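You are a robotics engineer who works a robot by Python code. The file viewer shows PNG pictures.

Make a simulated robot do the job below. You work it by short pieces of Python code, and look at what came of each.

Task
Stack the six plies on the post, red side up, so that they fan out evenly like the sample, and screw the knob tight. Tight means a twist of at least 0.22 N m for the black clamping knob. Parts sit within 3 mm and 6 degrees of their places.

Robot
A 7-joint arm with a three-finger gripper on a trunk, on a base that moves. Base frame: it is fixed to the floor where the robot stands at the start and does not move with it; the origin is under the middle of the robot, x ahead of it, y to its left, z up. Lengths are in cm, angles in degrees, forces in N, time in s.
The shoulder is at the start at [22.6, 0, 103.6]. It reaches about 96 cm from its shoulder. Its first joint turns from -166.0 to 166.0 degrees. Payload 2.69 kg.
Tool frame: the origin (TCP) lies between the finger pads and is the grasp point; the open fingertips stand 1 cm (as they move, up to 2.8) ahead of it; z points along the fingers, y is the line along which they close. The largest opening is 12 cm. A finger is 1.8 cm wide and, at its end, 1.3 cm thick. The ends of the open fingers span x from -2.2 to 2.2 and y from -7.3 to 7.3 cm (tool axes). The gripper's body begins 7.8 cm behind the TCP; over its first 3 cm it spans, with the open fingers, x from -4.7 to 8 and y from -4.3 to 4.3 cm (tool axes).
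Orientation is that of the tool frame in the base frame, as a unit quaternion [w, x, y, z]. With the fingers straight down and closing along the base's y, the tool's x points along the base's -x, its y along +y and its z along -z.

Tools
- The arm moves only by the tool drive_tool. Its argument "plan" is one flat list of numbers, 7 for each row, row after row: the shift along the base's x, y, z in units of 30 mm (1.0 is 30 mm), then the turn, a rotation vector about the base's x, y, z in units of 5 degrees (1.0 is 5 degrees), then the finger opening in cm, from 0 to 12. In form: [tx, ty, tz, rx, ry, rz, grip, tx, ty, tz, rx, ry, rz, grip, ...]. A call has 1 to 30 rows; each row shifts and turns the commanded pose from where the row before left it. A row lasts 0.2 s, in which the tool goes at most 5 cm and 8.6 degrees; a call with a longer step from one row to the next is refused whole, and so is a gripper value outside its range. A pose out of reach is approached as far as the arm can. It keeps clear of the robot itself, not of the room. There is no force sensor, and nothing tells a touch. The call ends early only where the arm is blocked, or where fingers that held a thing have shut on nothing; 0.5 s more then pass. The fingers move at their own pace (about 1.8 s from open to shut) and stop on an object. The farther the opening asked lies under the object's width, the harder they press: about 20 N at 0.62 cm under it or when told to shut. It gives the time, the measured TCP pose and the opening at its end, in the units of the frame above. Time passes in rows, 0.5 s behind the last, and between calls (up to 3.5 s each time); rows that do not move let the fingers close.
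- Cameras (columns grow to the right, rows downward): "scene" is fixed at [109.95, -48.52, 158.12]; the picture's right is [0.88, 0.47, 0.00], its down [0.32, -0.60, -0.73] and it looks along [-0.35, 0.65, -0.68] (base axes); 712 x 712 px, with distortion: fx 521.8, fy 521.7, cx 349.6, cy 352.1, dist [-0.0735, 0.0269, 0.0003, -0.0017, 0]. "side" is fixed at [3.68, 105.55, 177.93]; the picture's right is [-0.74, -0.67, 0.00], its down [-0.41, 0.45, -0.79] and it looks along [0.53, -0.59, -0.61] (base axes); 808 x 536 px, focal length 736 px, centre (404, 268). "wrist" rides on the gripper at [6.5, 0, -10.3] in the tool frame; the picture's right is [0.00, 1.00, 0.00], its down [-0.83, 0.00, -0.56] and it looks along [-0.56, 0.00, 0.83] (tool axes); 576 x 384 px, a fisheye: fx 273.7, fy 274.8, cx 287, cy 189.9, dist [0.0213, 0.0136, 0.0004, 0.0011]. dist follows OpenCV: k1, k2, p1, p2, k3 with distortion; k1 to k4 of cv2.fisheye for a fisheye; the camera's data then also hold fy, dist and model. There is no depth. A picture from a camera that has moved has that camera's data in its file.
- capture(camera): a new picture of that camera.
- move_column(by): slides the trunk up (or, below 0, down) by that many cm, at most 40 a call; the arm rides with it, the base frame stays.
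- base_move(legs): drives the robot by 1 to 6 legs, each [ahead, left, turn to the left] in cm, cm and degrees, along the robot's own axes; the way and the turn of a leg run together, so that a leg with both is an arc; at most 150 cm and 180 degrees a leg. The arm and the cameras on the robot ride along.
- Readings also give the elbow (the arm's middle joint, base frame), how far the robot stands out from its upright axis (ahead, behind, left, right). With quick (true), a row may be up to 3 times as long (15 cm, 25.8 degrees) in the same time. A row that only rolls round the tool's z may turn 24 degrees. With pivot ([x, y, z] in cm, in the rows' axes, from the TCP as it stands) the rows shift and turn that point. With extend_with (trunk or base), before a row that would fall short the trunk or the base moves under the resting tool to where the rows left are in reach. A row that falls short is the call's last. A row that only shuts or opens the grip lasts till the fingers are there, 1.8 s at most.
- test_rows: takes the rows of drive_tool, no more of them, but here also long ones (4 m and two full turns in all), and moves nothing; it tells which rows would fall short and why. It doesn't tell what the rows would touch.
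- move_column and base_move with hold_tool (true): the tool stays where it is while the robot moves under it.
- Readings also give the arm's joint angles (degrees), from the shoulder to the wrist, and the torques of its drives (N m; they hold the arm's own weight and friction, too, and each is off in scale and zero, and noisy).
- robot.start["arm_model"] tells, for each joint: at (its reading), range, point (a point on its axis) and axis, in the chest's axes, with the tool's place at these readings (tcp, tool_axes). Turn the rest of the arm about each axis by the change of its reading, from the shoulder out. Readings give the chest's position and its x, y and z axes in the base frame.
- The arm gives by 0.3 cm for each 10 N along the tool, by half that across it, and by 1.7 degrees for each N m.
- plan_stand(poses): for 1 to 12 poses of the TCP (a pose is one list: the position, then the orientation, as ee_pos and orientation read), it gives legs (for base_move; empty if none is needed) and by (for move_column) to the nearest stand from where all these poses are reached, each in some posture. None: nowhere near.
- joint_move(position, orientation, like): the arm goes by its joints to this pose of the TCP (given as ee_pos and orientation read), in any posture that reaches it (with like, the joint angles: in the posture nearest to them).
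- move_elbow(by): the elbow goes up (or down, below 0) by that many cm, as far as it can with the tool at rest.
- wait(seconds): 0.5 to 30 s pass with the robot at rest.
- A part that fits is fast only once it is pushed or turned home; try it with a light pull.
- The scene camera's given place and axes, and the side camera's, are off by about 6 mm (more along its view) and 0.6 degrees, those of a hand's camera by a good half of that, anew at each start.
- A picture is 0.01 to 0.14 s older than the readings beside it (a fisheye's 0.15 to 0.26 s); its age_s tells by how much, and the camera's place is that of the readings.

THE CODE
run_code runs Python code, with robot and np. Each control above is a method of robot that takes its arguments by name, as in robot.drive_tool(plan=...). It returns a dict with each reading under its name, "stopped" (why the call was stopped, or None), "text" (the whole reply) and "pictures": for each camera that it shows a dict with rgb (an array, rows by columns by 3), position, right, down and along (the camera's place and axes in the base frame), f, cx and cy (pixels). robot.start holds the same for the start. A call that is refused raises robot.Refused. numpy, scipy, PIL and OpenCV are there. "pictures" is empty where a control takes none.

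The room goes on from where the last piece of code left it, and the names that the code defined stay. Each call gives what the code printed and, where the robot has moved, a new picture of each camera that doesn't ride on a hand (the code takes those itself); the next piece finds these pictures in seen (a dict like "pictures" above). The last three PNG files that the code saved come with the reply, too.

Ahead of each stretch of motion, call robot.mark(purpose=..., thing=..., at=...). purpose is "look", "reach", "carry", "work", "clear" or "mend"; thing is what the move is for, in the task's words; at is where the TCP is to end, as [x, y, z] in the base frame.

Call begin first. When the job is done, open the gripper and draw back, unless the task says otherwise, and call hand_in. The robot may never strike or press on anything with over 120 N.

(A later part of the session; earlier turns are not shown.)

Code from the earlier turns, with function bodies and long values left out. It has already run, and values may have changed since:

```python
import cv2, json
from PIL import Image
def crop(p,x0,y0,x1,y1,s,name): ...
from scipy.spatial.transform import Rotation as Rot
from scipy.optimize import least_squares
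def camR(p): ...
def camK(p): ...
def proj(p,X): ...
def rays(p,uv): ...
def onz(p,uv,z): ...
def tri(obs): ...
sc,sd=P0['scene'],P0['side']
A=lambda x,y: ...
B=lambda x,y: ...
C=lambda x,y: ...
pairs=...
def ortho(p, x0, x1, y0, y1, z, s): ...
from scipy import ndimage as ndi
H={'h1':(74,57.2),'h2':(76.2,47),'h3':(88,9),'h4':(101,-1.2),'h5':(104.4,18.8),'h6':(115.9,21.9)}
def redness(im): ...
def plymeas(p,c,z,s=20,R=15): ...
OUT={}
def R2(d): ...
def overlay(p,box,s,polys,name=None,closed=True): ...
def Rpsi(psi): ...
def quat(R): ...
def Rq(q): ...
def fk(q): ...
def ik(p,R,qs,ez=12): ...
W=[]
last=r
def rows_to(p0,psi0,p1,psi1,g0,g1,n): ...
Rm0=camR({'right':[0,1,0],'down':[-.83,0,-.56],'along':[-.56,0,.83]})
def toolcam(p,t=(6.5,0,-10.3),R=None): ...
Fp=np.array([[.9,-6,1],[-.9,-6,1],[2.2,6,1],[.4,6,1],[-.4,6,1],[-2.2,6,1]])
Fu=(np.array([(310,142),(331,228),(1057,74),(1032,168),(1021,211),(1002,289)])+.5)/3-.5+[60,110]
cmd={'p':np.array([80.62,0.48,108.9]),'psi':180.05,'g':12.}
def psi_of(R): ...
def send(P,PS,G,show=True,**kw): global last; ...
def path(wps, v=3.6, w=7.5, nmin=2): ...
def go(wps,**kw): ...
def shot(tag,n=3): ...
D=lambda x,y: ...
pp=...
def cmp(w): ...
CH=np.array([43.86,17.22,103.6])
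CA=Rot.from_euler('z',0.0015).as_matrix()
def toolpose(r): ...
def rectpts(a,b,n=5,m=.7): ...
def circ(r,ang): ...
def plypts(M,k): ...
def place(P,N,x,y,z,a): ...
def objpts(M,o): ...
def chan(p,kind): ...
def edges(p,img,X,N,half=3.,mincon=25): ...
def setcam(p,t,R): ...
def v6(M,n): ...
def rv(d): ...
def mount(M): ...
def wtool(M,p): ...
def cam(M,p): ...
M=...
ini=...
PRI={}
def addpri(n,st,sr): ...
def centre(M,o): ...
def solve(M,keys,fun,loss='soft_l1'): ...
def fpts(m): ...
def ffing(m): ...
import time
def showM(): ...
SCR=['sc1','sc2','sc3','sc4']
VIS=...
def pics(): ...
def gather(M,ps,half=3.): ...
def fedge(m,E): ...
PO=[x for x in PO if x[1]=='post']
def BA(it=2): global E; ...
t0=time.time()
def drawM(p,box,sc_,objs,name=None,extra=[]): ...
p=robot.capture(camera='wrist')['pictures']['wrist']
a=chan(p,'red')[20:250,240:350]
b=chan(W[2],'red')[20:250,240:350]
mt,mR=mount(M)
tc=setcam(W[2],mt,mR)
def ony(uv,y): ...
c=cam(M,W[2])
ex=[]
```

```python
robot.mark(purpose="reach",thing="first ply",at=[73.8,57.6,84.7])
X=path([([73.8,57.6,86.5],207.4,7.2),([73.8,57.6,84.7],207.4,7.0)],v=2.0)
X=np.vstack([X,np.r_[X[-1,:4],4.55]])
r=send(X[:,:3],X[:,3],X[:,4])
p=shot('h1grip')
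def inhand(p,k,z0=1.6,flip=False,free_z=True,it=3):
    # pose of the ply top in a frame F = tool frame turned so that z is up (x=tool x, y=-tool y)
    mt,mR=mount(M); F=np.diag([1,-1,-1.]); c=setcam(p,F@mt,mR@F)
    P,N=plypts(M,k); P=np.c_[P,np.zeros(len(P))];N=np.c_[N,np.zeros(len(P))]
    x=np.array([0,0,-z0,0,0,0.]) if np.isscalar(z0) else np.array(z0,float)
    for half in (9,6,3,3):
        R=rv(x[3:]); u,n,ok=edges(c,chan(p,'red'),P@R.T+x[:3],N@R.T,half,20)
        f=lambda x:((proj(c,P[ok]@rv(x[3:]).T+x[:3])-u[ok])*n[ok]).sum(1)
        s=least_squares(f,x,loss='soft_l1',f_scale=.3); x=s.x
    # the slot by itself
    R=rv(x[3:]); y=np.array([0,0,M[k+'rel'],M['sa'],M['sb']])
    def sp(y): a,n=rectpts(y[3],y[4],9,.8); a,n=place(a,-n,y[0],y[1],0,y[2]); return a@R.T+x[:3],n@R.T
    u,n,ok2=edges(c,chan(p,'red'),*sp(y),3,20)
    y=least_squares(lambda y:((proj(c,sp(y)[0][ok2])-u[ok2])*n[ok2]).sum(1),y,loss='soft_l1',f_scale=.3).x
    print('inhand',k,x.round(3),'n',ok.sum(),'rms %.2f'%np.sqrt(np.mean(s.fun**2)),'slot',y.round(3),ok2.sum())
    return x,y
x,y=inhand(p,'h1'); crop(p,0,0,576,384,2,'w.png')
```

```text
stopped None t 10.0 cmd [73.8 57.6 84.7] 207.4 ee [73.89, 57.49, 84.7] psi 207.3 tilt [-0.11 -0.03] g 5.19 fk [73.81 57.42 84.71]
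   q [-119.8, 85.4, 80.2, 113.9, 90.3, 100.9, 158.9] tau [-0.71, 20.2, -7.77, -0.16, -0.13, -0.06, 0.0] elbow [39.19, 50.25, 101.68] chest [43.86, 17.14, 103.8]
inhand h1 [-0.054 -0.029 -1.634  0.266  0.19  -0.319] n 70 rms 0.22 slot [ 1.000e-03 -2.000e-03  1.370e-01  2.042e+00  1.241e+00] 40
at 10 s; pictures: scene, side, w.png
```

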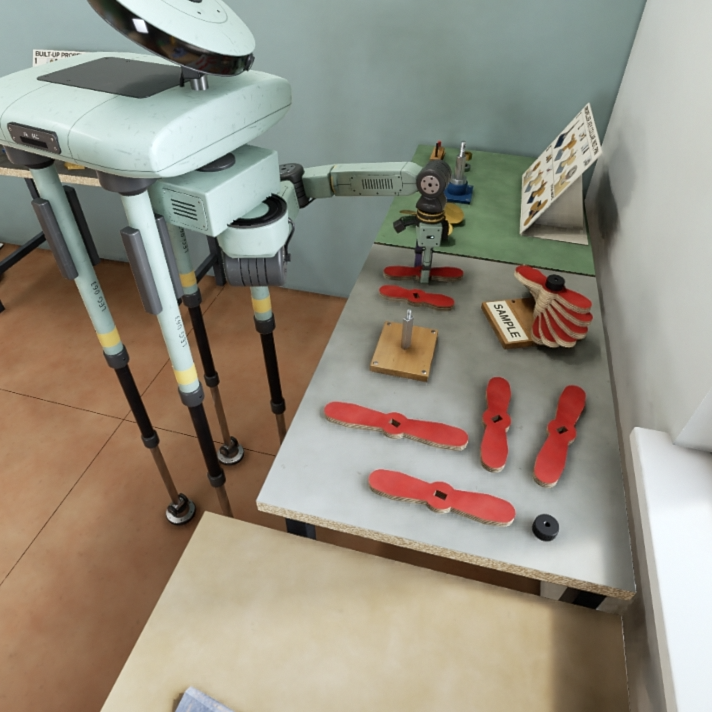

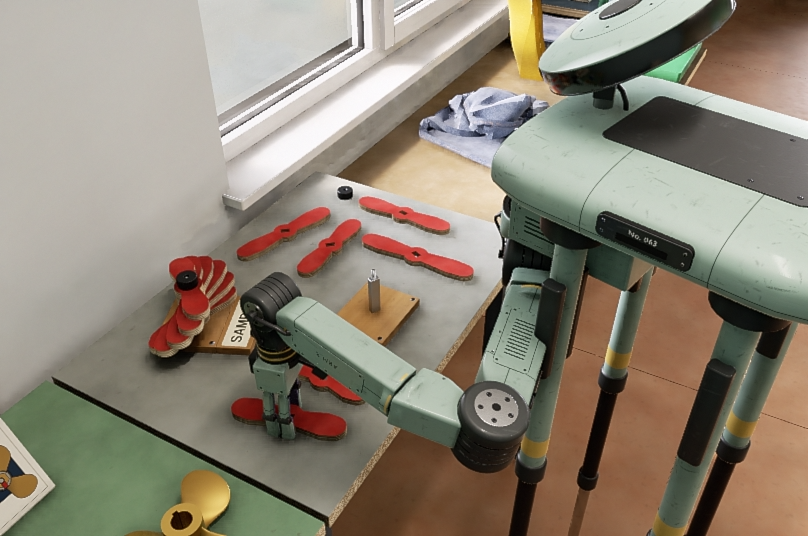

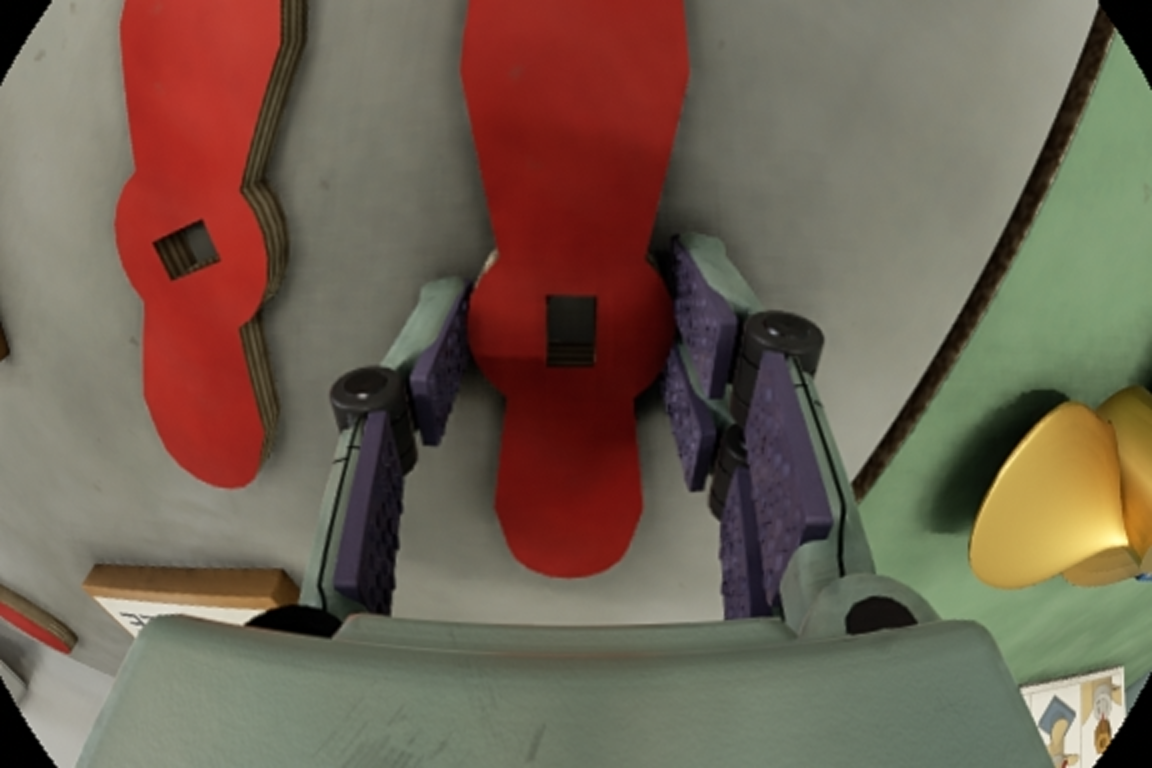

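```python
def toolpose(r):
    f=fk(r['joint angles']); u,s,vt=np.linalg.svd(f[1]); return CA@f[0]+np.array(r['chest position']), CA@u@vt
print(last['text'])
robot.mark(purpose="carry",thing="first ply",at=[81.6,28.75,86.4])
r=go([([73.9,57.3,89],208,4.55),([76,49.5,96],228,4.55),([79.2,37.6,97.7],252.5,4.55)])
p=shot('h1pre'); cmp(p); x,y=inhand(p,'h1',x); crop(p,0,0,576,384,2,'w.png')
```

```text
clock: 10.0
ee_pos: [73.89, 57.49, 84.7]
orientation: [-0.001, -0.236, 0.972, 0.0]
gripper_width: 5.19
joint angles: [-119.8, 85.4, 80.2, 113.9, 90.3, 100.9, 158.9]
joint torques: [-0.71, 20.2, -7.77, -0.16, -0.13, -0.06, 0.0]
elbow: [39.19, 50.25, 101.68]
joints allow a turn about the tool's z of: [10.0, -320.0]
trunk travel left (down, up): [-61.3, 0.0]
robot x, y, heading: [30.94, 16.87, -0.0]
stands out: [47.4, 30.6, 45.2, 30.6]
chest position: [43.86, 17.14, 103.8]
chest axes: [[1.0, -0.0016, 0.0], [0.0016, 1.0, 0.0], [0.0, 0.0, 1.0]]
stopped None t 12.4 cmd [79.2 37.6 97.7] 252.5 ee [79.07, 37.71, 97.66] psi 252.3 tilt [ 0.07 -0.09] g 5.19 fk [79.17 37.71 97.58]
   q [-110.7, 110.1, 67.1, 129.9, 60.1, 93.4, 83.4] tau [-0.83, 14.4, -6.41, -7.35, -0.2, 0.02, 0.06] elbow [44.97, 49.41, 117.2] chest [43.94, 17.34, 103.55]
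h1pre fk-cmd [-0.03  0.11 -0.12] [ 0.   -0.04 -0.21] ee-cmd [-0.13  0.11 -0.04] [-0.09 -0.07 -0.16] cam-cmd [-0.18  0.03  0.13] [-0.12  0.02 -0.13]
inhand h1 [-0.066 -0.029 -1.658 -0.058  0.288 -0.312] n 70 rms 0.39 slot [-0.000e+00  2.000e-03  2.880e-01  2.061e+00  1.260e+00] 40
at 12 s; pictures: scene, side, w.png
```

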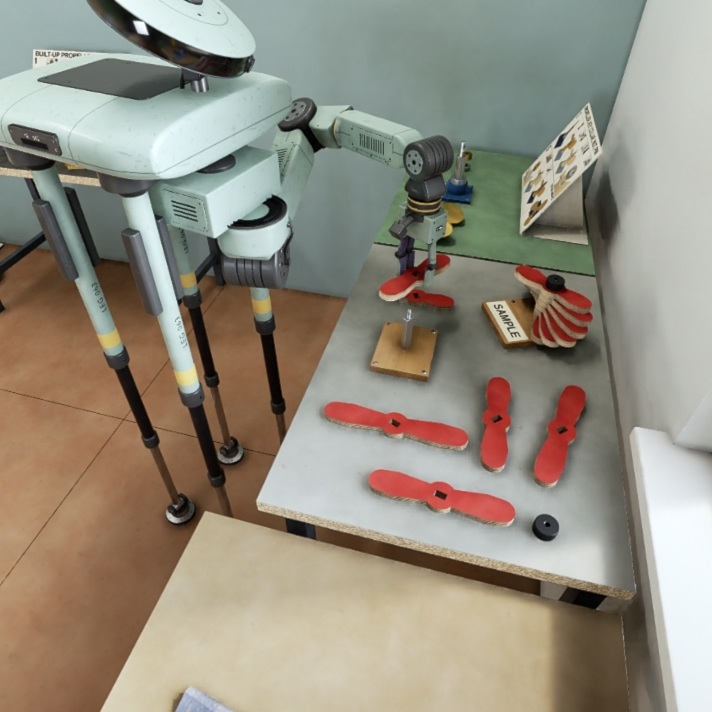

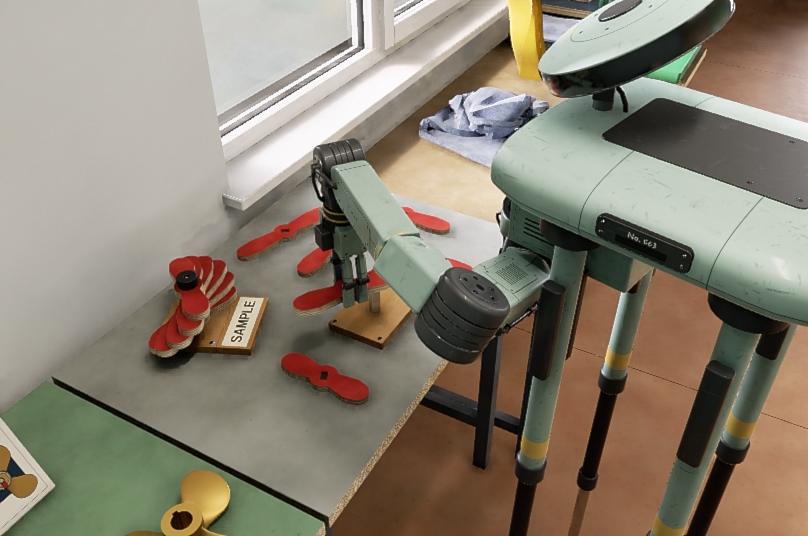

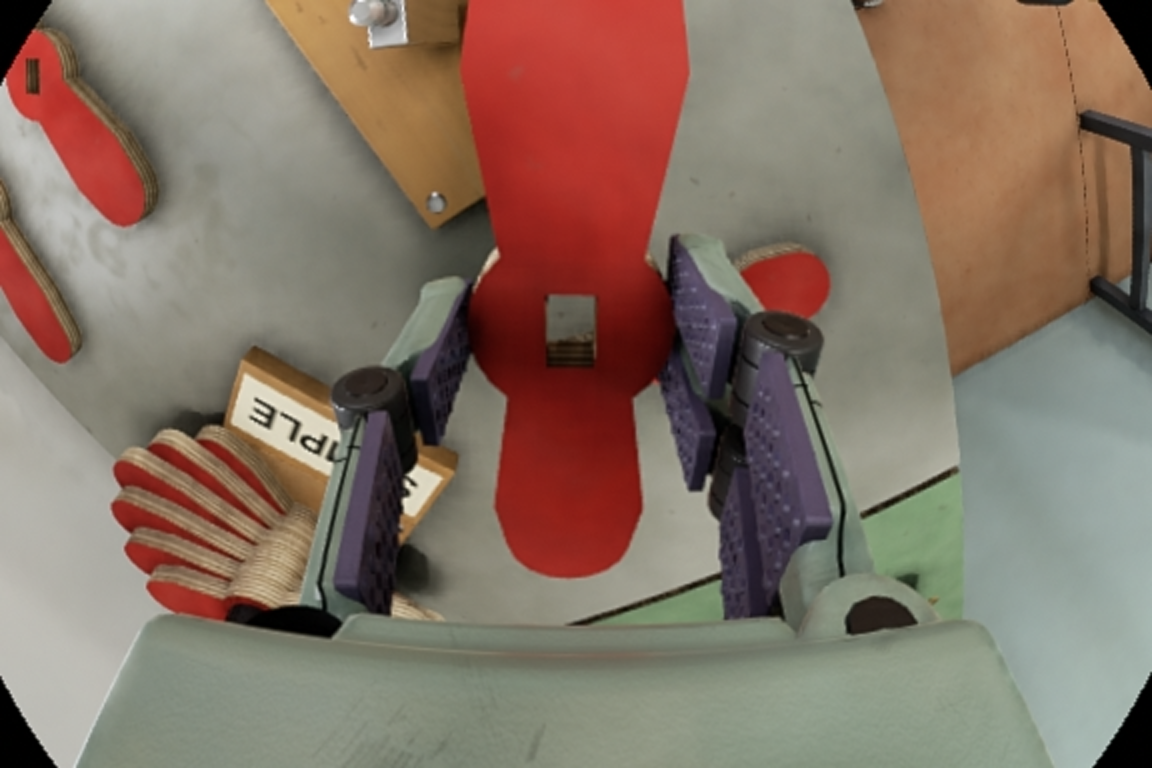

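```python
for w in W:
    w.pop('tp',None); addpri(w['tag'],.05,.1)
VIS['h1grip']=['h2','h5']; VIS['h1pre']=['h5','h6','sc2','post']
def fitshot(p,objs,halves=(6,4,3)):
    VIS[p['tag']]=objs; addpri(p['tag'],.05,.1); keys=[p['tag']+'_%d'%i for i in range(6)]
    for h in halves:
        E=gather(M,[p],h); solve(M,keys,lambda m:fedge(m,E)*.6)
    t,R=wtool(M,p); print(p['tag'],'delta',v6(M,p['tag']).round(2),[(e[1],len(e[2])) for e in E],'rms %.2f'%np.sqrt(np.mean(fedge(M,E)**2)),'tool',t.round(3),'psi %.2f'%psi_of(R),'tilt',np.degrees(R[:2,2]).round(2),'minus cmd',(t-p['cmd']['p']).round(3))
    return t,R
fitshot(W[3],VIS['h1grip']);fitshot(W[4],VIS['h1pre'])
BA(2);showM()
drawM(W[4],(0,0,300,200),5,VIS['h1pre'],'a.png');drawM(W[4],(165,0,245,40),16,['post'],'b.png');
```

```text
h1grip delta [-0.01  0.1  -0.03 -0.    0.05  0.06] [('h2', 70)] rms 0.45 tool [73.672 57.613 84.673] psi 207.57 tilt [-0.14  0.02] minus cmd [-0.128  0.013 -0.027]
h1pre delta [-0.14  0.21 -0.01  0.08  0.17 -0.47] [('h5', 59), ('h6', 11), ('sc2', 12), ('post', 16)] rms 0.60 tool [78.97  38.027 97.571] psi 251.99 tilt [-0.12  0.09] minus cmd [-0.23   0.427 -0.129]
rms 0.5759379622546877 0.27698609964261933
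m [ 0.04  0.06 -0.01 -0.08 -0.06 -0.53]
scene [ 0.92 -0.71 -0.03  0.03 -0.02  0.52]
side [-0.41  0.01 -0.14  0.1  -0.03  0.33]
afterbase [-0.02  0.02  0.06 -0.02  0.    0.1 ]
post1 [ 0.05 -0.09 -0.05  0.12  0.05 -0.11]
h1hover [ 0.01 -0.06  0.02 -0.3  -0.17  0.18]
h1grip [ 0.02  0.04 -0.01 -0.01  0.05  0.08]
h1pre [-0.08  0.09 -0.01  0.07  0.09 -0.37]
{'sa': 2.022, 'sb': 1.218, 'Rh': 2.622, 'Rt': 2.046, 'zp': 82.992, 'rs': 0.452, 'bu': 4.997, 'bv': 6.493, 'bx': 81.68, 'by': 28.717, 'bz': 83.394, 'ba': 13.412, 'pa': 2.007, 'pb': 1.216, 'px': 81.666, 'py': 28.732, 'pz': 91.335, 'pang': 73.14, 'h1x': 73.868, 'h1y': 57.492, 'h1a': 27.353, 'h1rel': 0.792, 'h1L': 10.173, 'h1wa': 1.79, 'h1wb': 2.205, 'h2x': 76.253, 'h2y': 47.221, 'h2a': 10.773, 'h2rel': -59.81, 'h2L': 9.175, 'h2wa': 1.801, 'h2wb': 2.198, 'h3x': 88.415, 'h3y': 8.993, 'h3a': 12.367, 'h3rel': -24.152, 'h3L': 13.625, 'h3wa': 1.77, 'h3wb': 2.233, 'h4x': 101.548, 'h4y': -1.222, 'h4a': 11.457, 'h4rel': -10.376, 'h4L': 12.219, 'h4wa': 1.792, 'h4wb': 2.238, 'h5x': 104.835, 'h5y': 19.063, 'h5a': 104.07, 'h5rel': -48.428, 'h5L': 11.283, 'h5wa': 1.785, 'h5wb': 2.219, 'h6x': 116.414, 'h6y': 22.263, 'h6a': 88.495, 'h6rel': -34.543, 'h6L': 12.862, 'h6wa': 1.778, 'h6wb': 2.226, 'dilwrist': -0.003, 'dilscene': -0.002, 'dilside': -0.021}
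at 12 s; pictures: a.png, b.png
```

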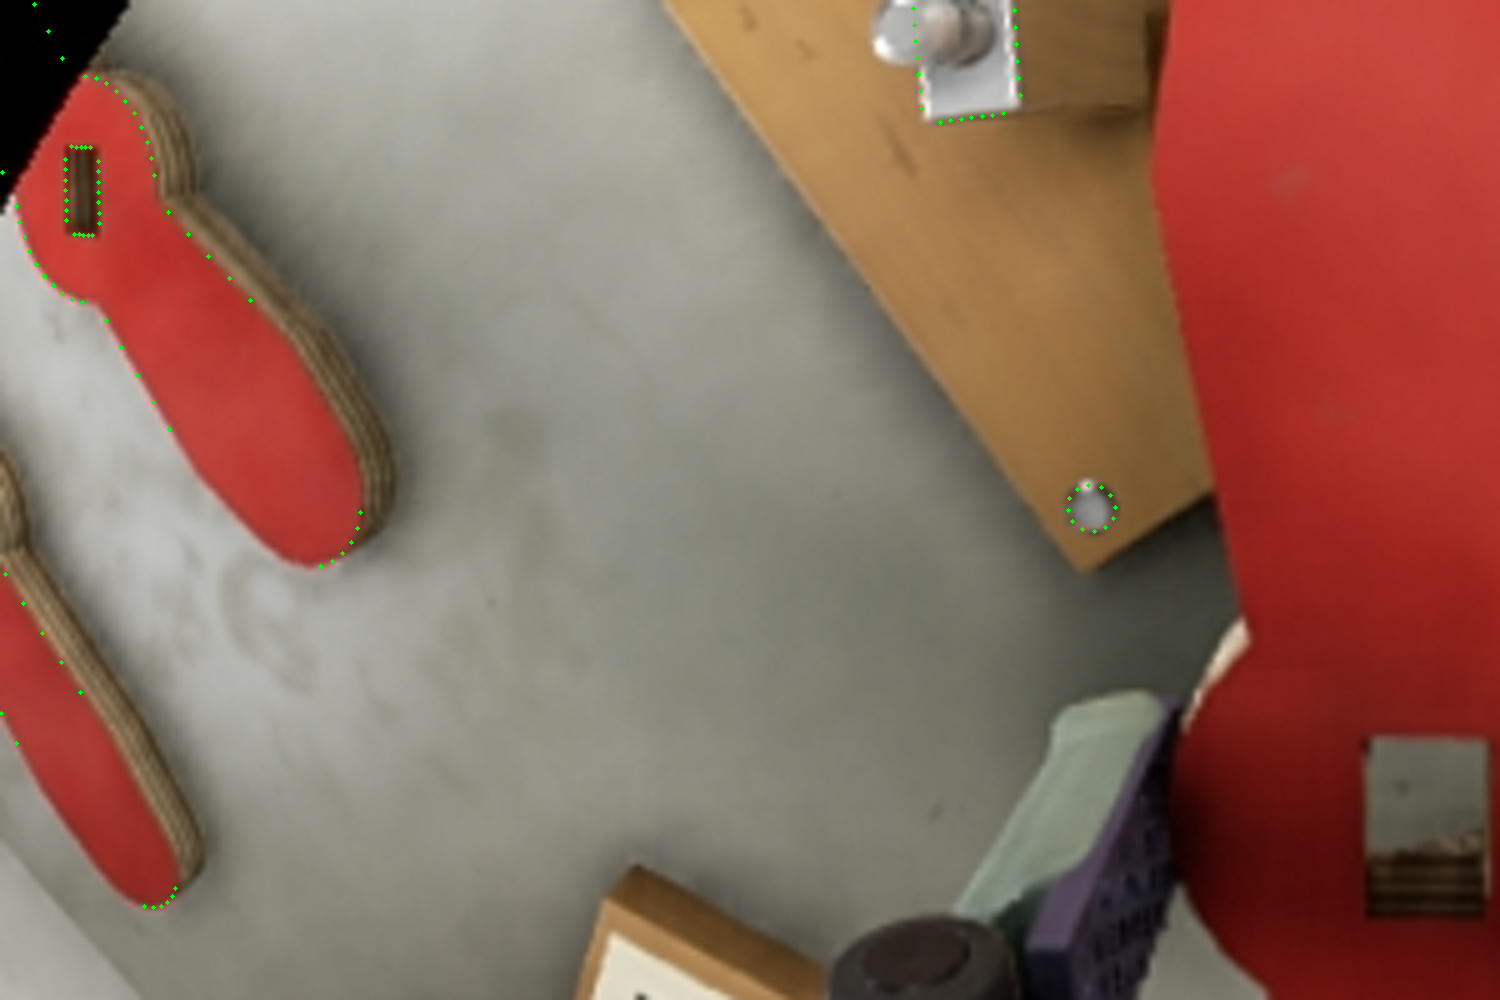

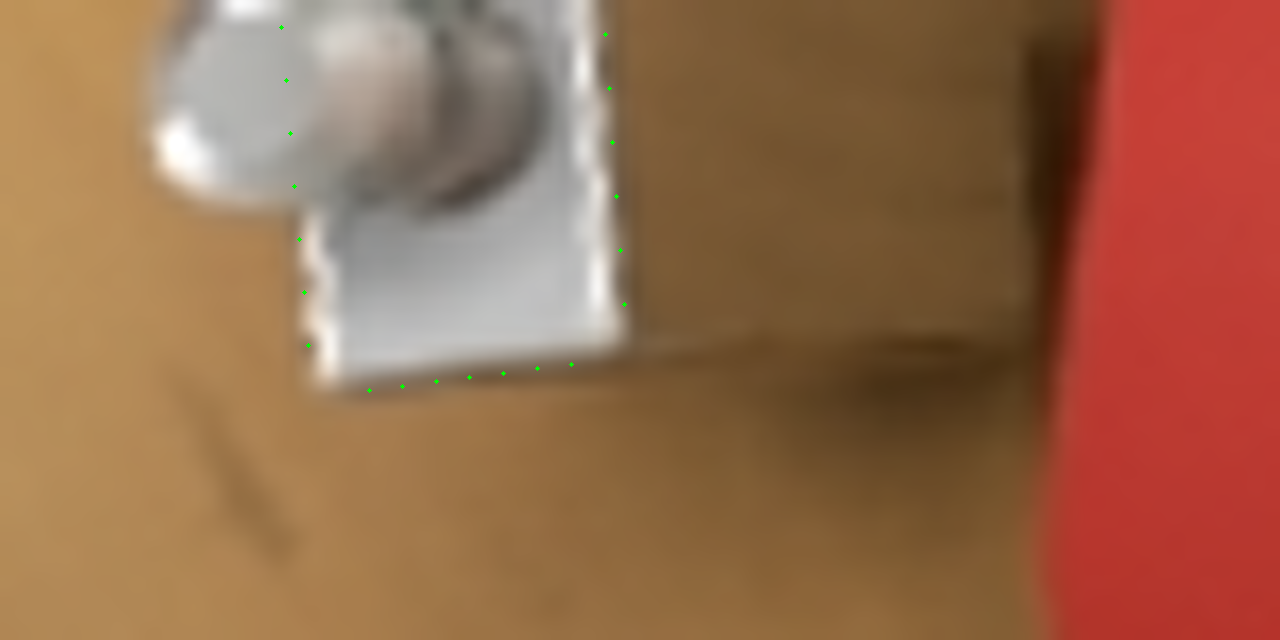

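```python
M['h1rel']=0.2
Fz=np.diag([1,-1,-1.])
def slotworld(p,k,x0):
    x,y=inhand(p,k,x0); t,R=wtool(M,p); Rw=R@Fz@rv(x[3:]); c=t+R@Fz@(x[:3]+rv(x[3:])@[y[0],y[1],0])
    bot=c-Rw[:,2]*1.38; ang=psi_of(Rw)+y[2]
    e=bot[:2]-[M['px'],M['py']]; ea=(ang-M['pang']+90)%180-90
    print('slot bottom',bot.round(3),'err xy',e.round(3),'along/across',(R2(M['pang']).T@e).round(3),'ang %.2f'%ea,'ply tilt',np.degrees(Rw[:2,2]).round(2))
    return x,bot,e,ea
x,bot,e,ea=slotworld(W[4],'h1',x)
print('stud top',tri([(cam(M,W[4]),(165+232/16-.5,100/16-.5)),(cam(M,W[1]),(280+512/14-.5,60+750/14-.5)),(cam(M,W[0]),(455+828/14-.5,85+580/14-.5))]))
tgt=np.r_[cmd['p'][:2]-e,97.1]; print(tgt,cmd['psi']-ea)
r=go([(tgt,cmd['psi']-ea,4.55)],v=2.5)
p=shot('h1over'); cmp(p); fitshot(p,['h2','h5','h6','sc1','sc2','sc4']); x,bot,e,ea=slotworld(p,'h1',x)
drawM(p,(0,0,576,384),2,VIS[p['tag']]+['post'],'w.png');
```

```text
inhand h1 [-0.141 -0.042 -1.724  0.035  0.29  -0.362] n 69 rms 0.31 slot [-2.000e-03  2.000e-03  2.440e-01  2.060e+00  1.258e+00] 40
slot bottom [79.043 38.067 94.471] err xy [-2.623  9.335] along/across [8.173 5.218] ang -1.17 ply tilt [-0.08 -0.35]
stud top (array([81.74060581, 28.75388505, 93.30769039]), [array([ 0.02, -0.01,  0.01]), array([-0.03,  0.02, -0.01]), array([ 0.02, -0.01, -0.  ])])
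[81.82305745 28.26545208 97.1       ] 253.66876965953782
stopped None t 14.1 cmd [81.82 28.27 97.1 ] 253.7 ee [81.71, 28.14, 97.09] psi 253.2 tilt [0.02 0.16] g 5.19 fk [81.86 28.29 97.11]
   q [-95.6, 109.5, 65.0, 134.2, 59.0, 93.1, 62.8] tau [-1.37, 13.61, -5.97, -6.9, -0.17, -0.1, 0.05] elbow [54.03, 50.94, 116.77] chest [43.93, 17.32, 103.5]
h1over fk-cmd [0.04 0.02 0.01] [ 0.18 -0.07 -0.36] ee-cmd [-0.11 -0.13 -0.01] [ 0.16 -0.02 -0.5 ] cam-cmd [-0.01 -0.01 -0.11] [-0.14 -0.06 -0.06]
h1over delta [-0.06  0.   -0.07 -0.11  0.18  0.17] [('h2', 14), ('h5', 73), ('h6', 67), ('sc1', 4), ('sc2', 7), ('sc4', 12)] rms 1.58 tool [81.766 28.408 97.044] psi 253.66 tilt [-0.1   0.07] minus cmd [-0.057  0.143 -0.056]
inhand h1 [-0.153 -0.045 -1.731  0.009  0.26  -0.323] n 69 rms 0.41 slot [-2.000e-03  4.000e-03  7.600e-01  2.042e+00  1.291e+00] 40
slot bottom [81.766 28.578 93.934] err xy [ 0.1   -0.154] along/across [-0.119 -0.14 ] ang 0.96 ply tilt [ 0.01 -0.32]
at 14 s; pictures: scene, side, w.png
```

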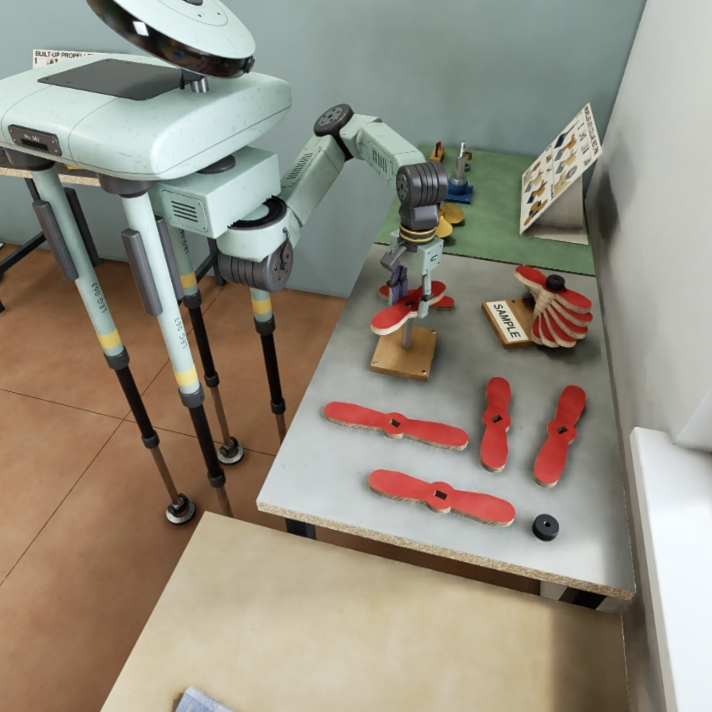

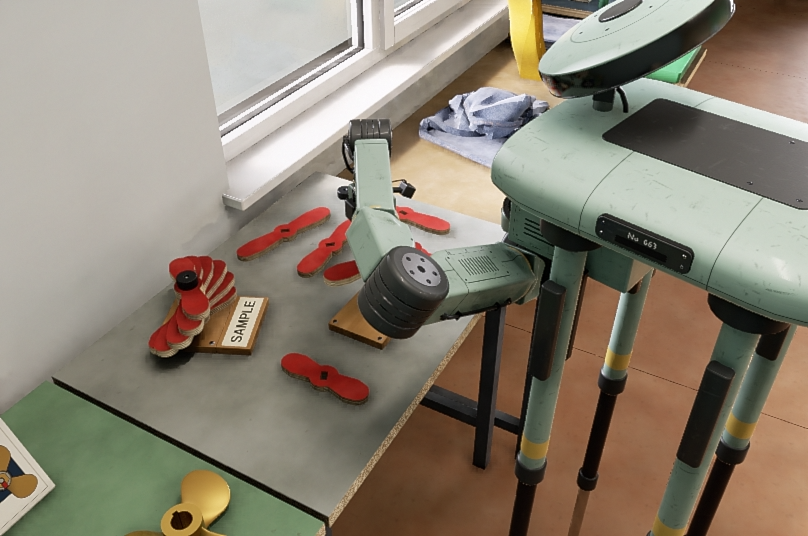

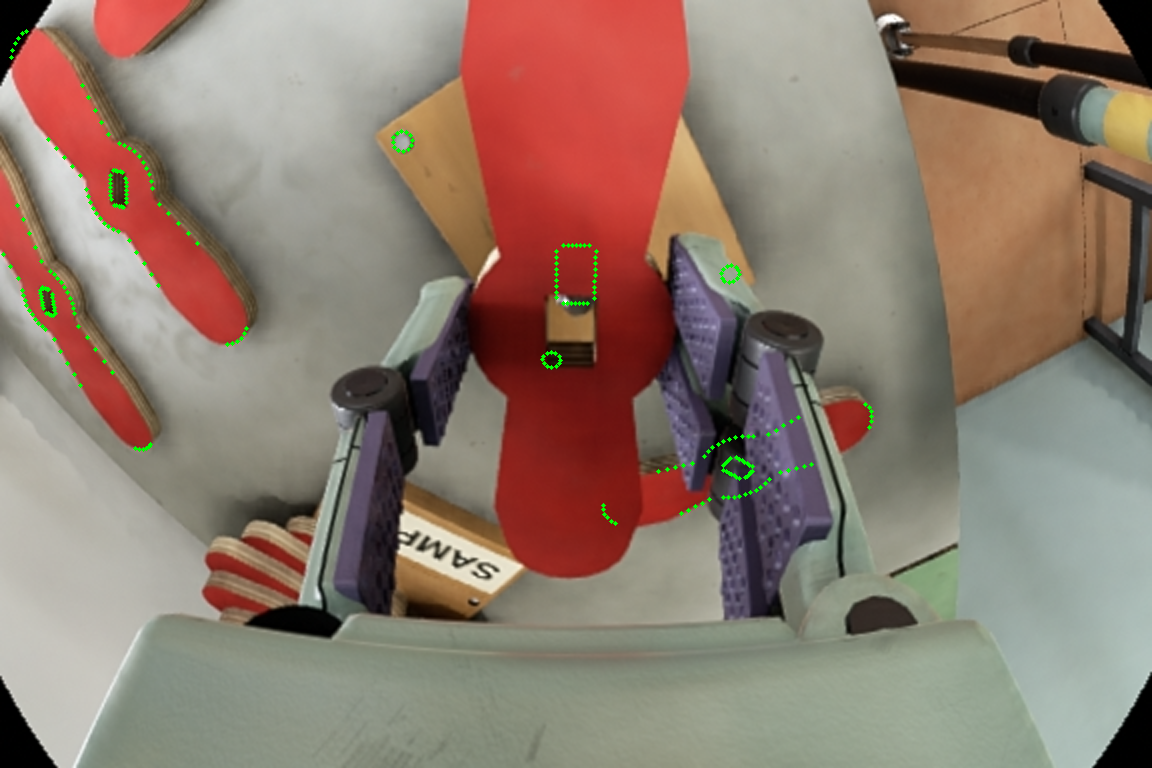

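```python
M.update(qa=12.,qb=15.,qz=83.3)
_objpts=objpts
def objpts(M,o):
    if o=='plate': return place(*rectpts(M['qa'],M['qb'],20,.95),M['bx'],M['by'],M['qz'],M['ba'])
    if o[0]=='s' and o[1:] in H: return place(*plypts(M,o[1:]),M[o+'x'],M[o+'y'],M[o+'z'],M[o+'a'])
    return _objpts(M,o)
def colr(p,uv):
    return np.stack([ndi.map_coordinates(p['rgb'][...,i].astype(float),[uv[:,1],uv[:,0]],order=1) for i in range(3)],1)+1
def iswood(c): return (c[:,1]/c[:,0]>.62)&(c[:,1]/c[:,0]<.88)&(c[:,2]/c[:,0]<.68)
def isgrey(c): return (abs(c[:,1]/c[:,0]-1)<.05)&(c[:,2]/c[:,0]>.8)&(c[:,2]/c[:,0]<1.06)&(c[:,0]>50)
def gather(M,ps,half=3.):
    E=[]
    for p in ps:
        c=cam(M,p); wr=p.get('model')=='fisheye'
        for o in VIS[p['tag']]:
            X,N=objpts(M,o); ply=o[-2:] in H
            img=chan(p,'red') if ply else chan(p,'screw')*(-1 if o=='plate' else 1)
            u,n,ok=edges(c,img,X,N,half if (ply or o=='plate') else min(half,2.5),25)
            if o=='plate': ok&=iswood(colr(p,u-3*n))&isgrey(colr(p,u+3*n))&(((c['position']-X)*N).sum(1)<0)
            if o in SCR and wr: ok&=iswood(colr(p,u+2.5*n))
            if wr: ok&=np.hypot(u[:,0]-287,u[:,1]-190)<315
            sig=(.25 if wr else .5)*(1 if ply else 1.5)
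            if ok.sum()>(7 if o in SCR and wr else 2): E.append((p,o,u[ok],n[ok],ok,sig))
    return E
for t in('afterbase','post1','h1pre','scene','side'): VIS[t]=VIS[t]+['plate']
VIS['h1over']=['h3','h5','h6','sc4','plate']
BA(2);showM()
p=W[-1];x,bot,e,ea=slotworld(p,'h1',x)
stud=lambda z,r=.4:place(*circ(r,np.arange(0,360,10)),M['px'],M['py'],z,0)[0]
drawM(p,(255,110,320,200),12,['post'],'a.png',[stud(93.3)]);drawM(p,(170,20,400,160),6,['plate','sc4'],'b.png');
```

```text
rms 0.5610783282823955 0.2550015559373569
m [ 0.03  0.06  0.01 -0.11 -0.06 -0.58]
scene [ 0.96 -0.71 -0.    0.02 -0.02  0.53]
side [-0.44  0.02 -0.12  0.11 -0.04  0.34]
afterbase [-0.01  0.02  0.06 -0.03 -0.02  0.05]
post1 [ 0.06 -0.09 -0.04  0.1   0.03 -0.15]
h1hover [ 0.02 -0.06  0.04 -0.33 -0.18  0.13]
h1grip [ 0.02  0.04  0.   -0.02  0.03  0.07]
h1pre [-0.05  0.09  0.    0.08  0.05 -0.42]
h1over [-0.03 -0.01 -0.07 -0.04  0.12  0.14]
{'sa': 2.023, 'sb': 1.217, 'Rh': 2.624, 'Rt': 2.055, 'zp': 82.99, 'rs': 0.454, 'bu': 5.001, 'bv': 6.495, 'bx': 81.689, 'by': 28.736, 'bz': 83.407, 'ba': 13.431, 'pa': 2.012, 'pb': 1.216, 'px': 81.692, 'py': 28.748, 'pz': 91.325, 'pang': 73.063, 'h1x': 73.881, 'h1y': 57.513, 'h1a': 27.368, 'h1rel': 0.783, 'h1L': 10.176, 'h1wa': 1.792, 'h1wb': 2.206, 'h2x': 76.269, 'h2y': 47.237, 'h2a': 10.795, 'h2rel': -59.805, 'h2L': 9.18, 'h2wa': 1.802, 'h2wb': 2.2, 'h3x': 88.439, 'h3y': 9.004, 'h3a': 12.377, 'h3rel': -24.147, 'h3L': 13.618, 'h3wa': 1.771, 'h3wb': 2.234, 'h4x': 101.579, 'h4y': -1.208, 'h4a': 11.459, 'h4rel': -10.371, 'h4L': 12.222, 'h4wa': 1.793, 'h4wb': 2.239, 'h5x': 104.866, 'h5y': 19.079, 'h5a': 104.021, 'h5rel': -48.683, 'h5L': 11.29, 'h5wa': 1.78, 'h5wb': 2.218, 'h6x': 116.452, 'h6y': 22.282, 'h6a': 88.482, 'h6rel': -34.583, 'h6L': 12.867, 'h6wa': 1.774, 'h6wb':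 2.227, 'dilwrist': -0.01, 'dilscene': -0.002, 'dilside': -0.021, 'qa': 11.985, 'qb': 14.983, 'qz': 83.356}
inhand h1 [-0.17  -0.054 -1.751 -0.011  0.265 -0.266] n 69 rms 0.41 slot [-1.000e-03  4.000e-03  7.760e-01  2.044e+00  1.292e+00] 40
slot bottom [81.794 28.591 93.91 ] err xy [ 0.102 -0.158] along/across [-0.121 -0.144] ang 1.07 ply tilt [-0.03 -0.39]
at 14 s; pictures: a.png, b.png
```

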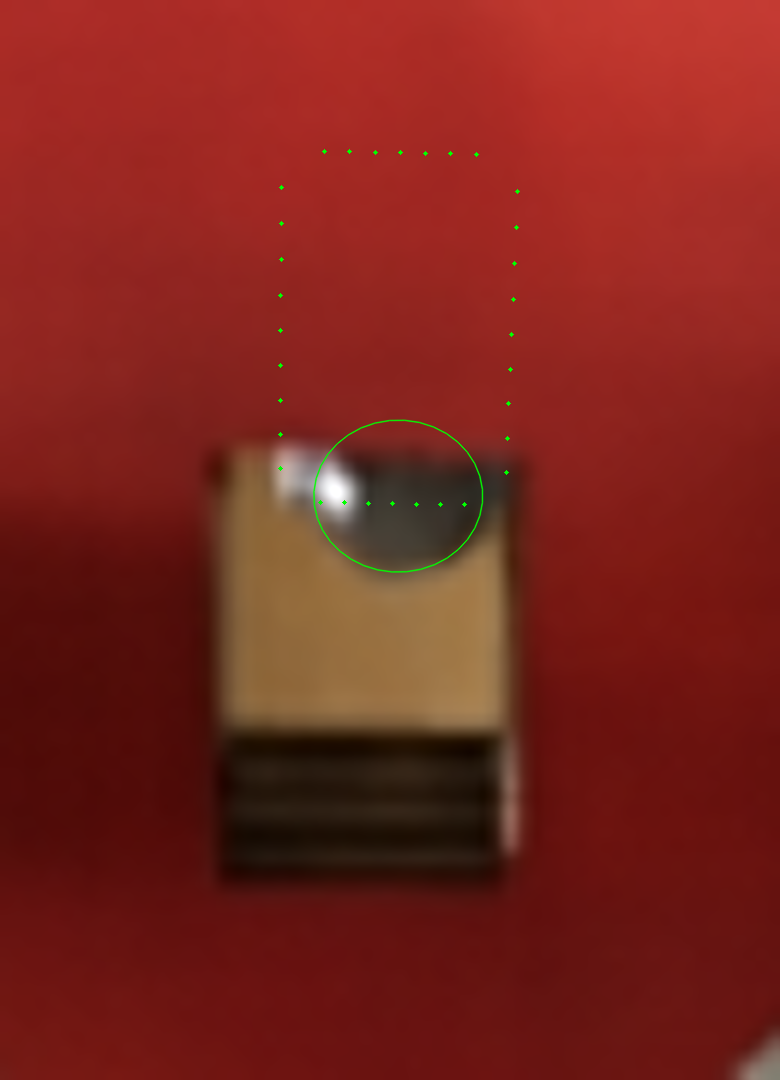

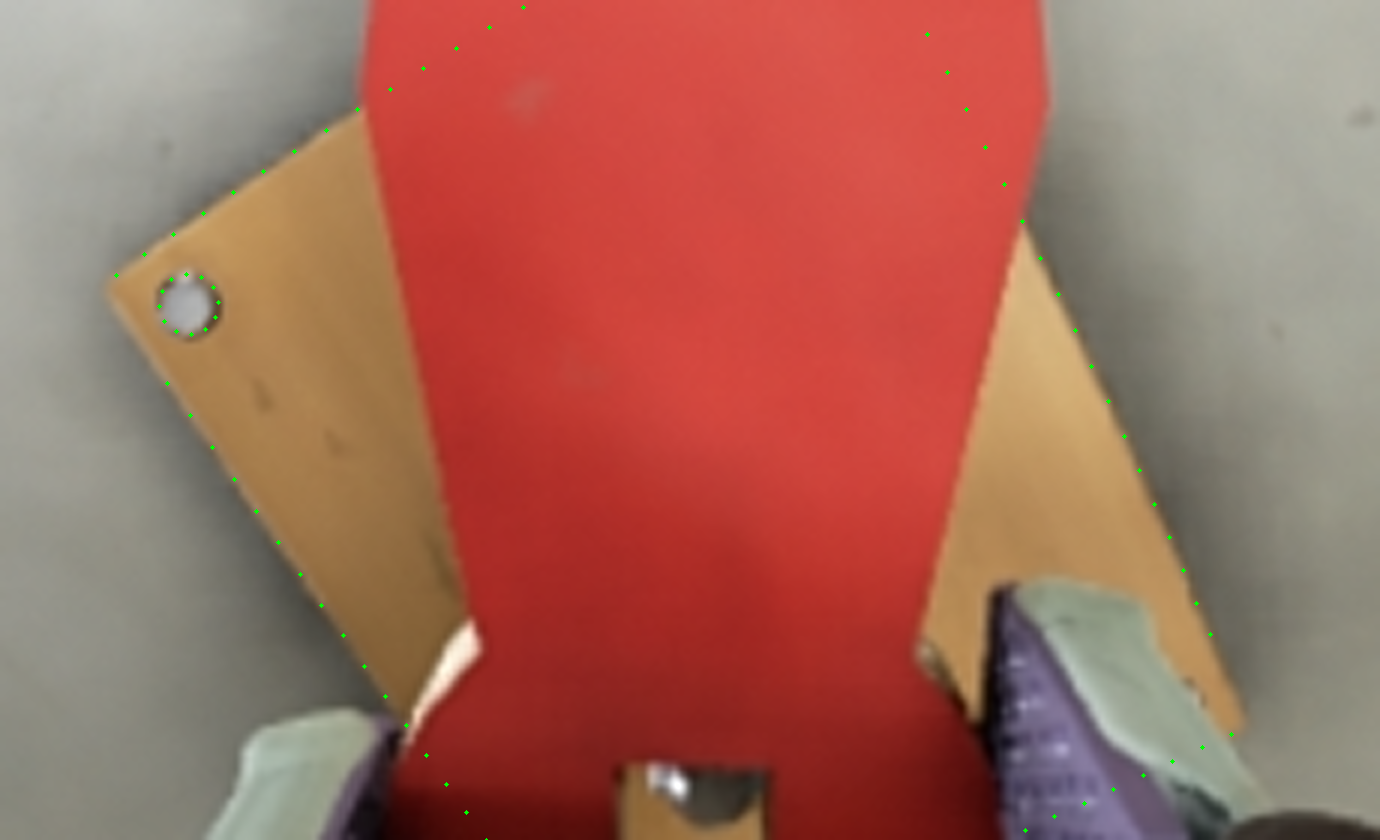

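```python
t=np.r_[cmd['p'][:2]-e,94.8]
r=send([np.r_[t[:2],96.7],np.r_[t[:2],95.9],np.r_[t[:2],95.2],t],[253.35]*4,[4.55]*4)
p=shot('h1on'); cmp(p); fitshot(p,['h3','h5','h6','sc4','plate']); x,bot,e,ea=slotworld(p,'h1',x)
drawM(p,(255,130,320,200),12,['post'],'a.png',[stud(93.3)]);
```

```text
stopped None t 15.2 cmd [81.72 28.42 94.8 ] 253.3 ee [81.83, 28.39, 94.83] psi 253.2 tilt [-0.07  0.09] g 5.19 fk [81.83 28.54 94.83]
   q [-95.8, 108.1, 68.2, 136.0, 62.1, 91.3, 62.5] tau [-0.79, 14.15, -6.28, -6.26, -0.08, -0.08, 0.0] elbow [53.69, 51.01, 115.91] chest [43.93, 17.32, 103.5]
h1on fk-cmd [0.11 0.12 0.03] [ 0.13 -0.04  0.04] ee-cmd [ 0.11 -0.03  0.03] [ 0.09  0.07 -0.18] cam-cmd [-0.13 -0.02  0.25] [0.08 0.07 0.04]
h1on delta [ 0.05 -0.21  0.27 -0.15 -0.01  0.06] [('h3', 6), ('h5', 70), ('h6', 60), ('sc4', 12), ('plate', 33)] rms 0.62 tool [81.842 28.45  95.103] psi 253.62 tilt [ 0.06 -0.02] minus cmd [0.121 0.027 0.303]
inhand h1 [-0.174 -0.048 -1.757 -0.25   0.27  -0.305] n 68 rms 0.27 slot [1.000e-03 1.000e-02 4.240e-01 2.032e+00 1.251e+00] 40
slot bottom [81.854 28.634 91.965] err xy [ 0.162 -0.114] along/across [-0.062 -0.188] ang 0.68 ply tilt [ 0.11 -0.31]
at 15 s; pictures: scene, side, a.png
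```

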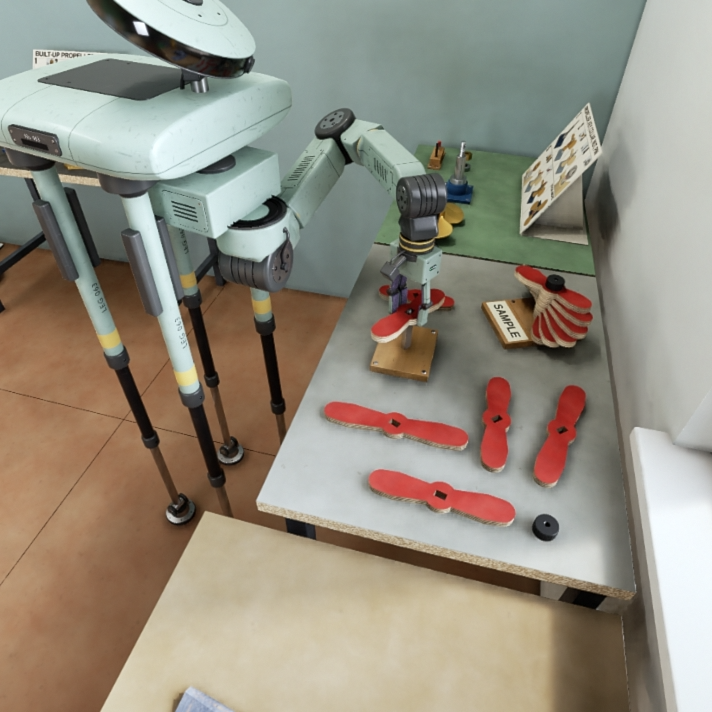

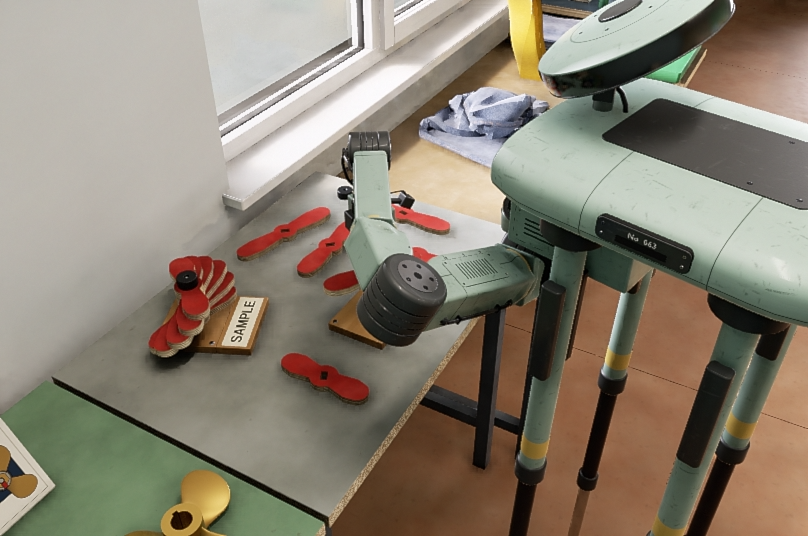

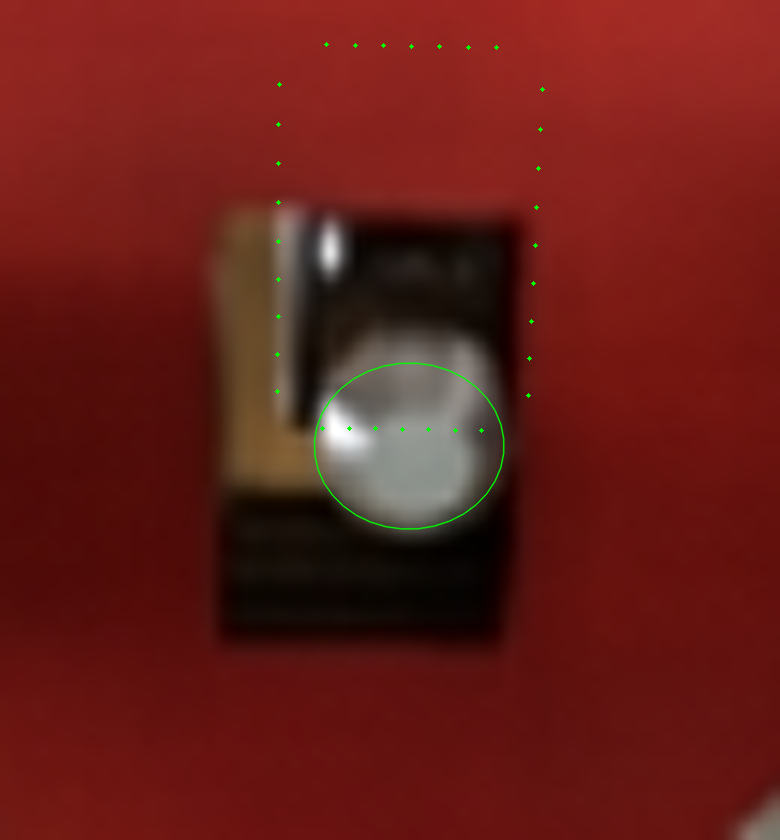

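```python
p=shot('h1on2'); cmp(p); fitshot(p,['h3','h5','h6','sc4','plate']); x,bot,e,ea=slotworld(p,'h1',x)
def slotpoly(p,k,x,dz):
    t,R=wtool(M,p); P=np.array([[1,1],[-1,1],[-1,-1],[1,-1]])*[M['sa']/2+.01,M['sb']/2+.015]; P=np.c_[P@R2(M[k+'rel']).T,np.full(4,-dz)]
    return t+(P@rv(x[3:]).T+x[:3])@(R@Fz).T
drawM(p,(255,130,320,200),12,['post'],'a.png',[stud(93.3),slotpoly(p,'h1',x,0),slotpoly(p,'h1',x,1.38)]);
```

```text
h1on2 fk-cmd [0.11 0.12 0.03] [ 0.13 -0.04  0.04] ee-cmd [ 0.11 -0.03  0.03] [ 0.09  0.07 -0.18] cam-cmd [-0.13 -0.02  0.25] [0.08 0.07 0.04]
h1on2 delta [ 0.05 -0.21  0.27 -0.15 -0.01  0.06] [('h3', 6), ('h5', 70), ('h6', 60), ('sc4', 12), ('plate', 33)] rms 0.64 tool [81.842 28.45  95.101] psi 253.62 tilt [ 0.06 -0.02] minus cmd [0.121 0.027 0.301]
inhand h1 [-0.174 -0.048 -1.756 -0.159  0.275 -0.306] n 68 rms 0.28 slot [0.    0.011 0.483 2.031 1.251] 40
slot bottom [81.856 28.633 91.964] err xy [ 0.164 -0.115] along/across [-0.062 -0.191] ang 0.74 ply tilt [ 0.02 -0.29]
at 15 s; pictures: a.png
```

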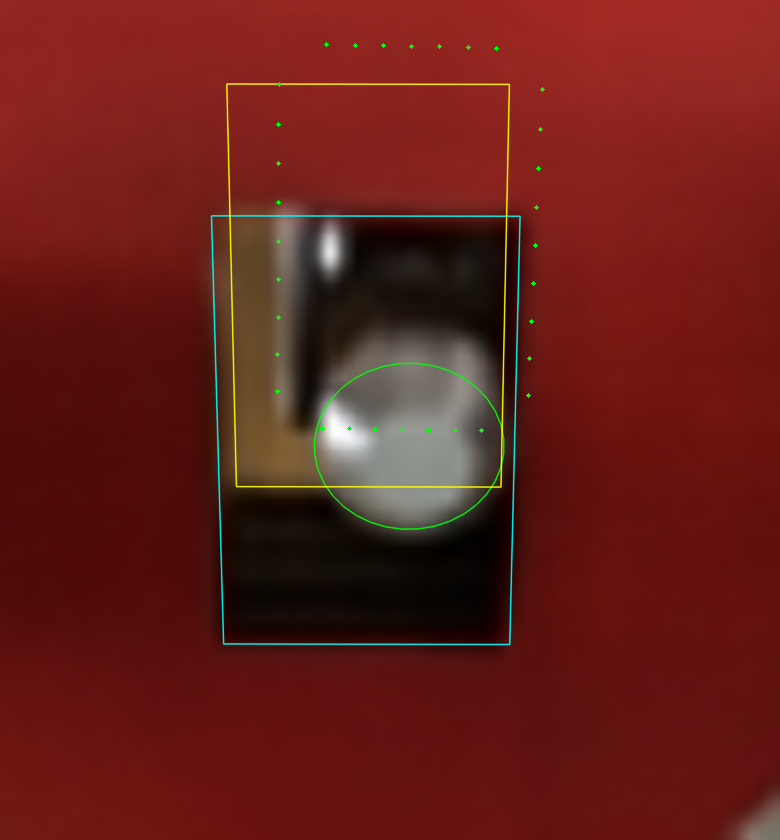

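```python
def scenecheck(p,k,x,name='b.png'):
    s_=robot.capture(camera='scene')['pictures']['scene']; s_['tag']='scene'; c=cam(M,s_)
    t,R=wtool(M,p); P,N=plypts(M,k); Rw=R@Fz@rv(x[3:]); X=np.c_[P,np.zeros(len(P))]@Rw.T+t+R@Fz@x[:3]; N=np.c_[N,np.zeros(len(P))]@Rw.T
    u,n,ok=edges(c,chan(s_,'red'),X,N,3,25)
    d=least_squares(lambda d:((proj(c,X[ok])+d-u[ok])*n[ok]).sum(1),[0,0],loss='soft_l1',f_scale=.3).x
    print('scene shift px',d.round(2),ok.sum(),'px per cm',[(proj(c,X.mean(0)+v)-proj(c,X.mean(0)))[0].round(2) for v in np.eye(3)])
    im=overlay(c,(360,270,460,390),10,[])
    for u in (proj(c,X)-[360,270]+.5)*10-.5: cv2.circle(im,(int(round(u[0])),int(round(u[1]))),2,(0,255,0),-1)
    Image.fromarray(im).save(name)
scenecheck(p,'h1',x); drawM(p,(0,0,400,220),4,VIS[p['tag']],'a.png');
```

```text
scene shift px [-0.01  0.7 ] 62 px per cm [array([4.58, 1.5 ]), array([ 2.01, -2.69]), array([ 0.38, -3.95])]
at 15 s; pictures: b.png, a.png
```

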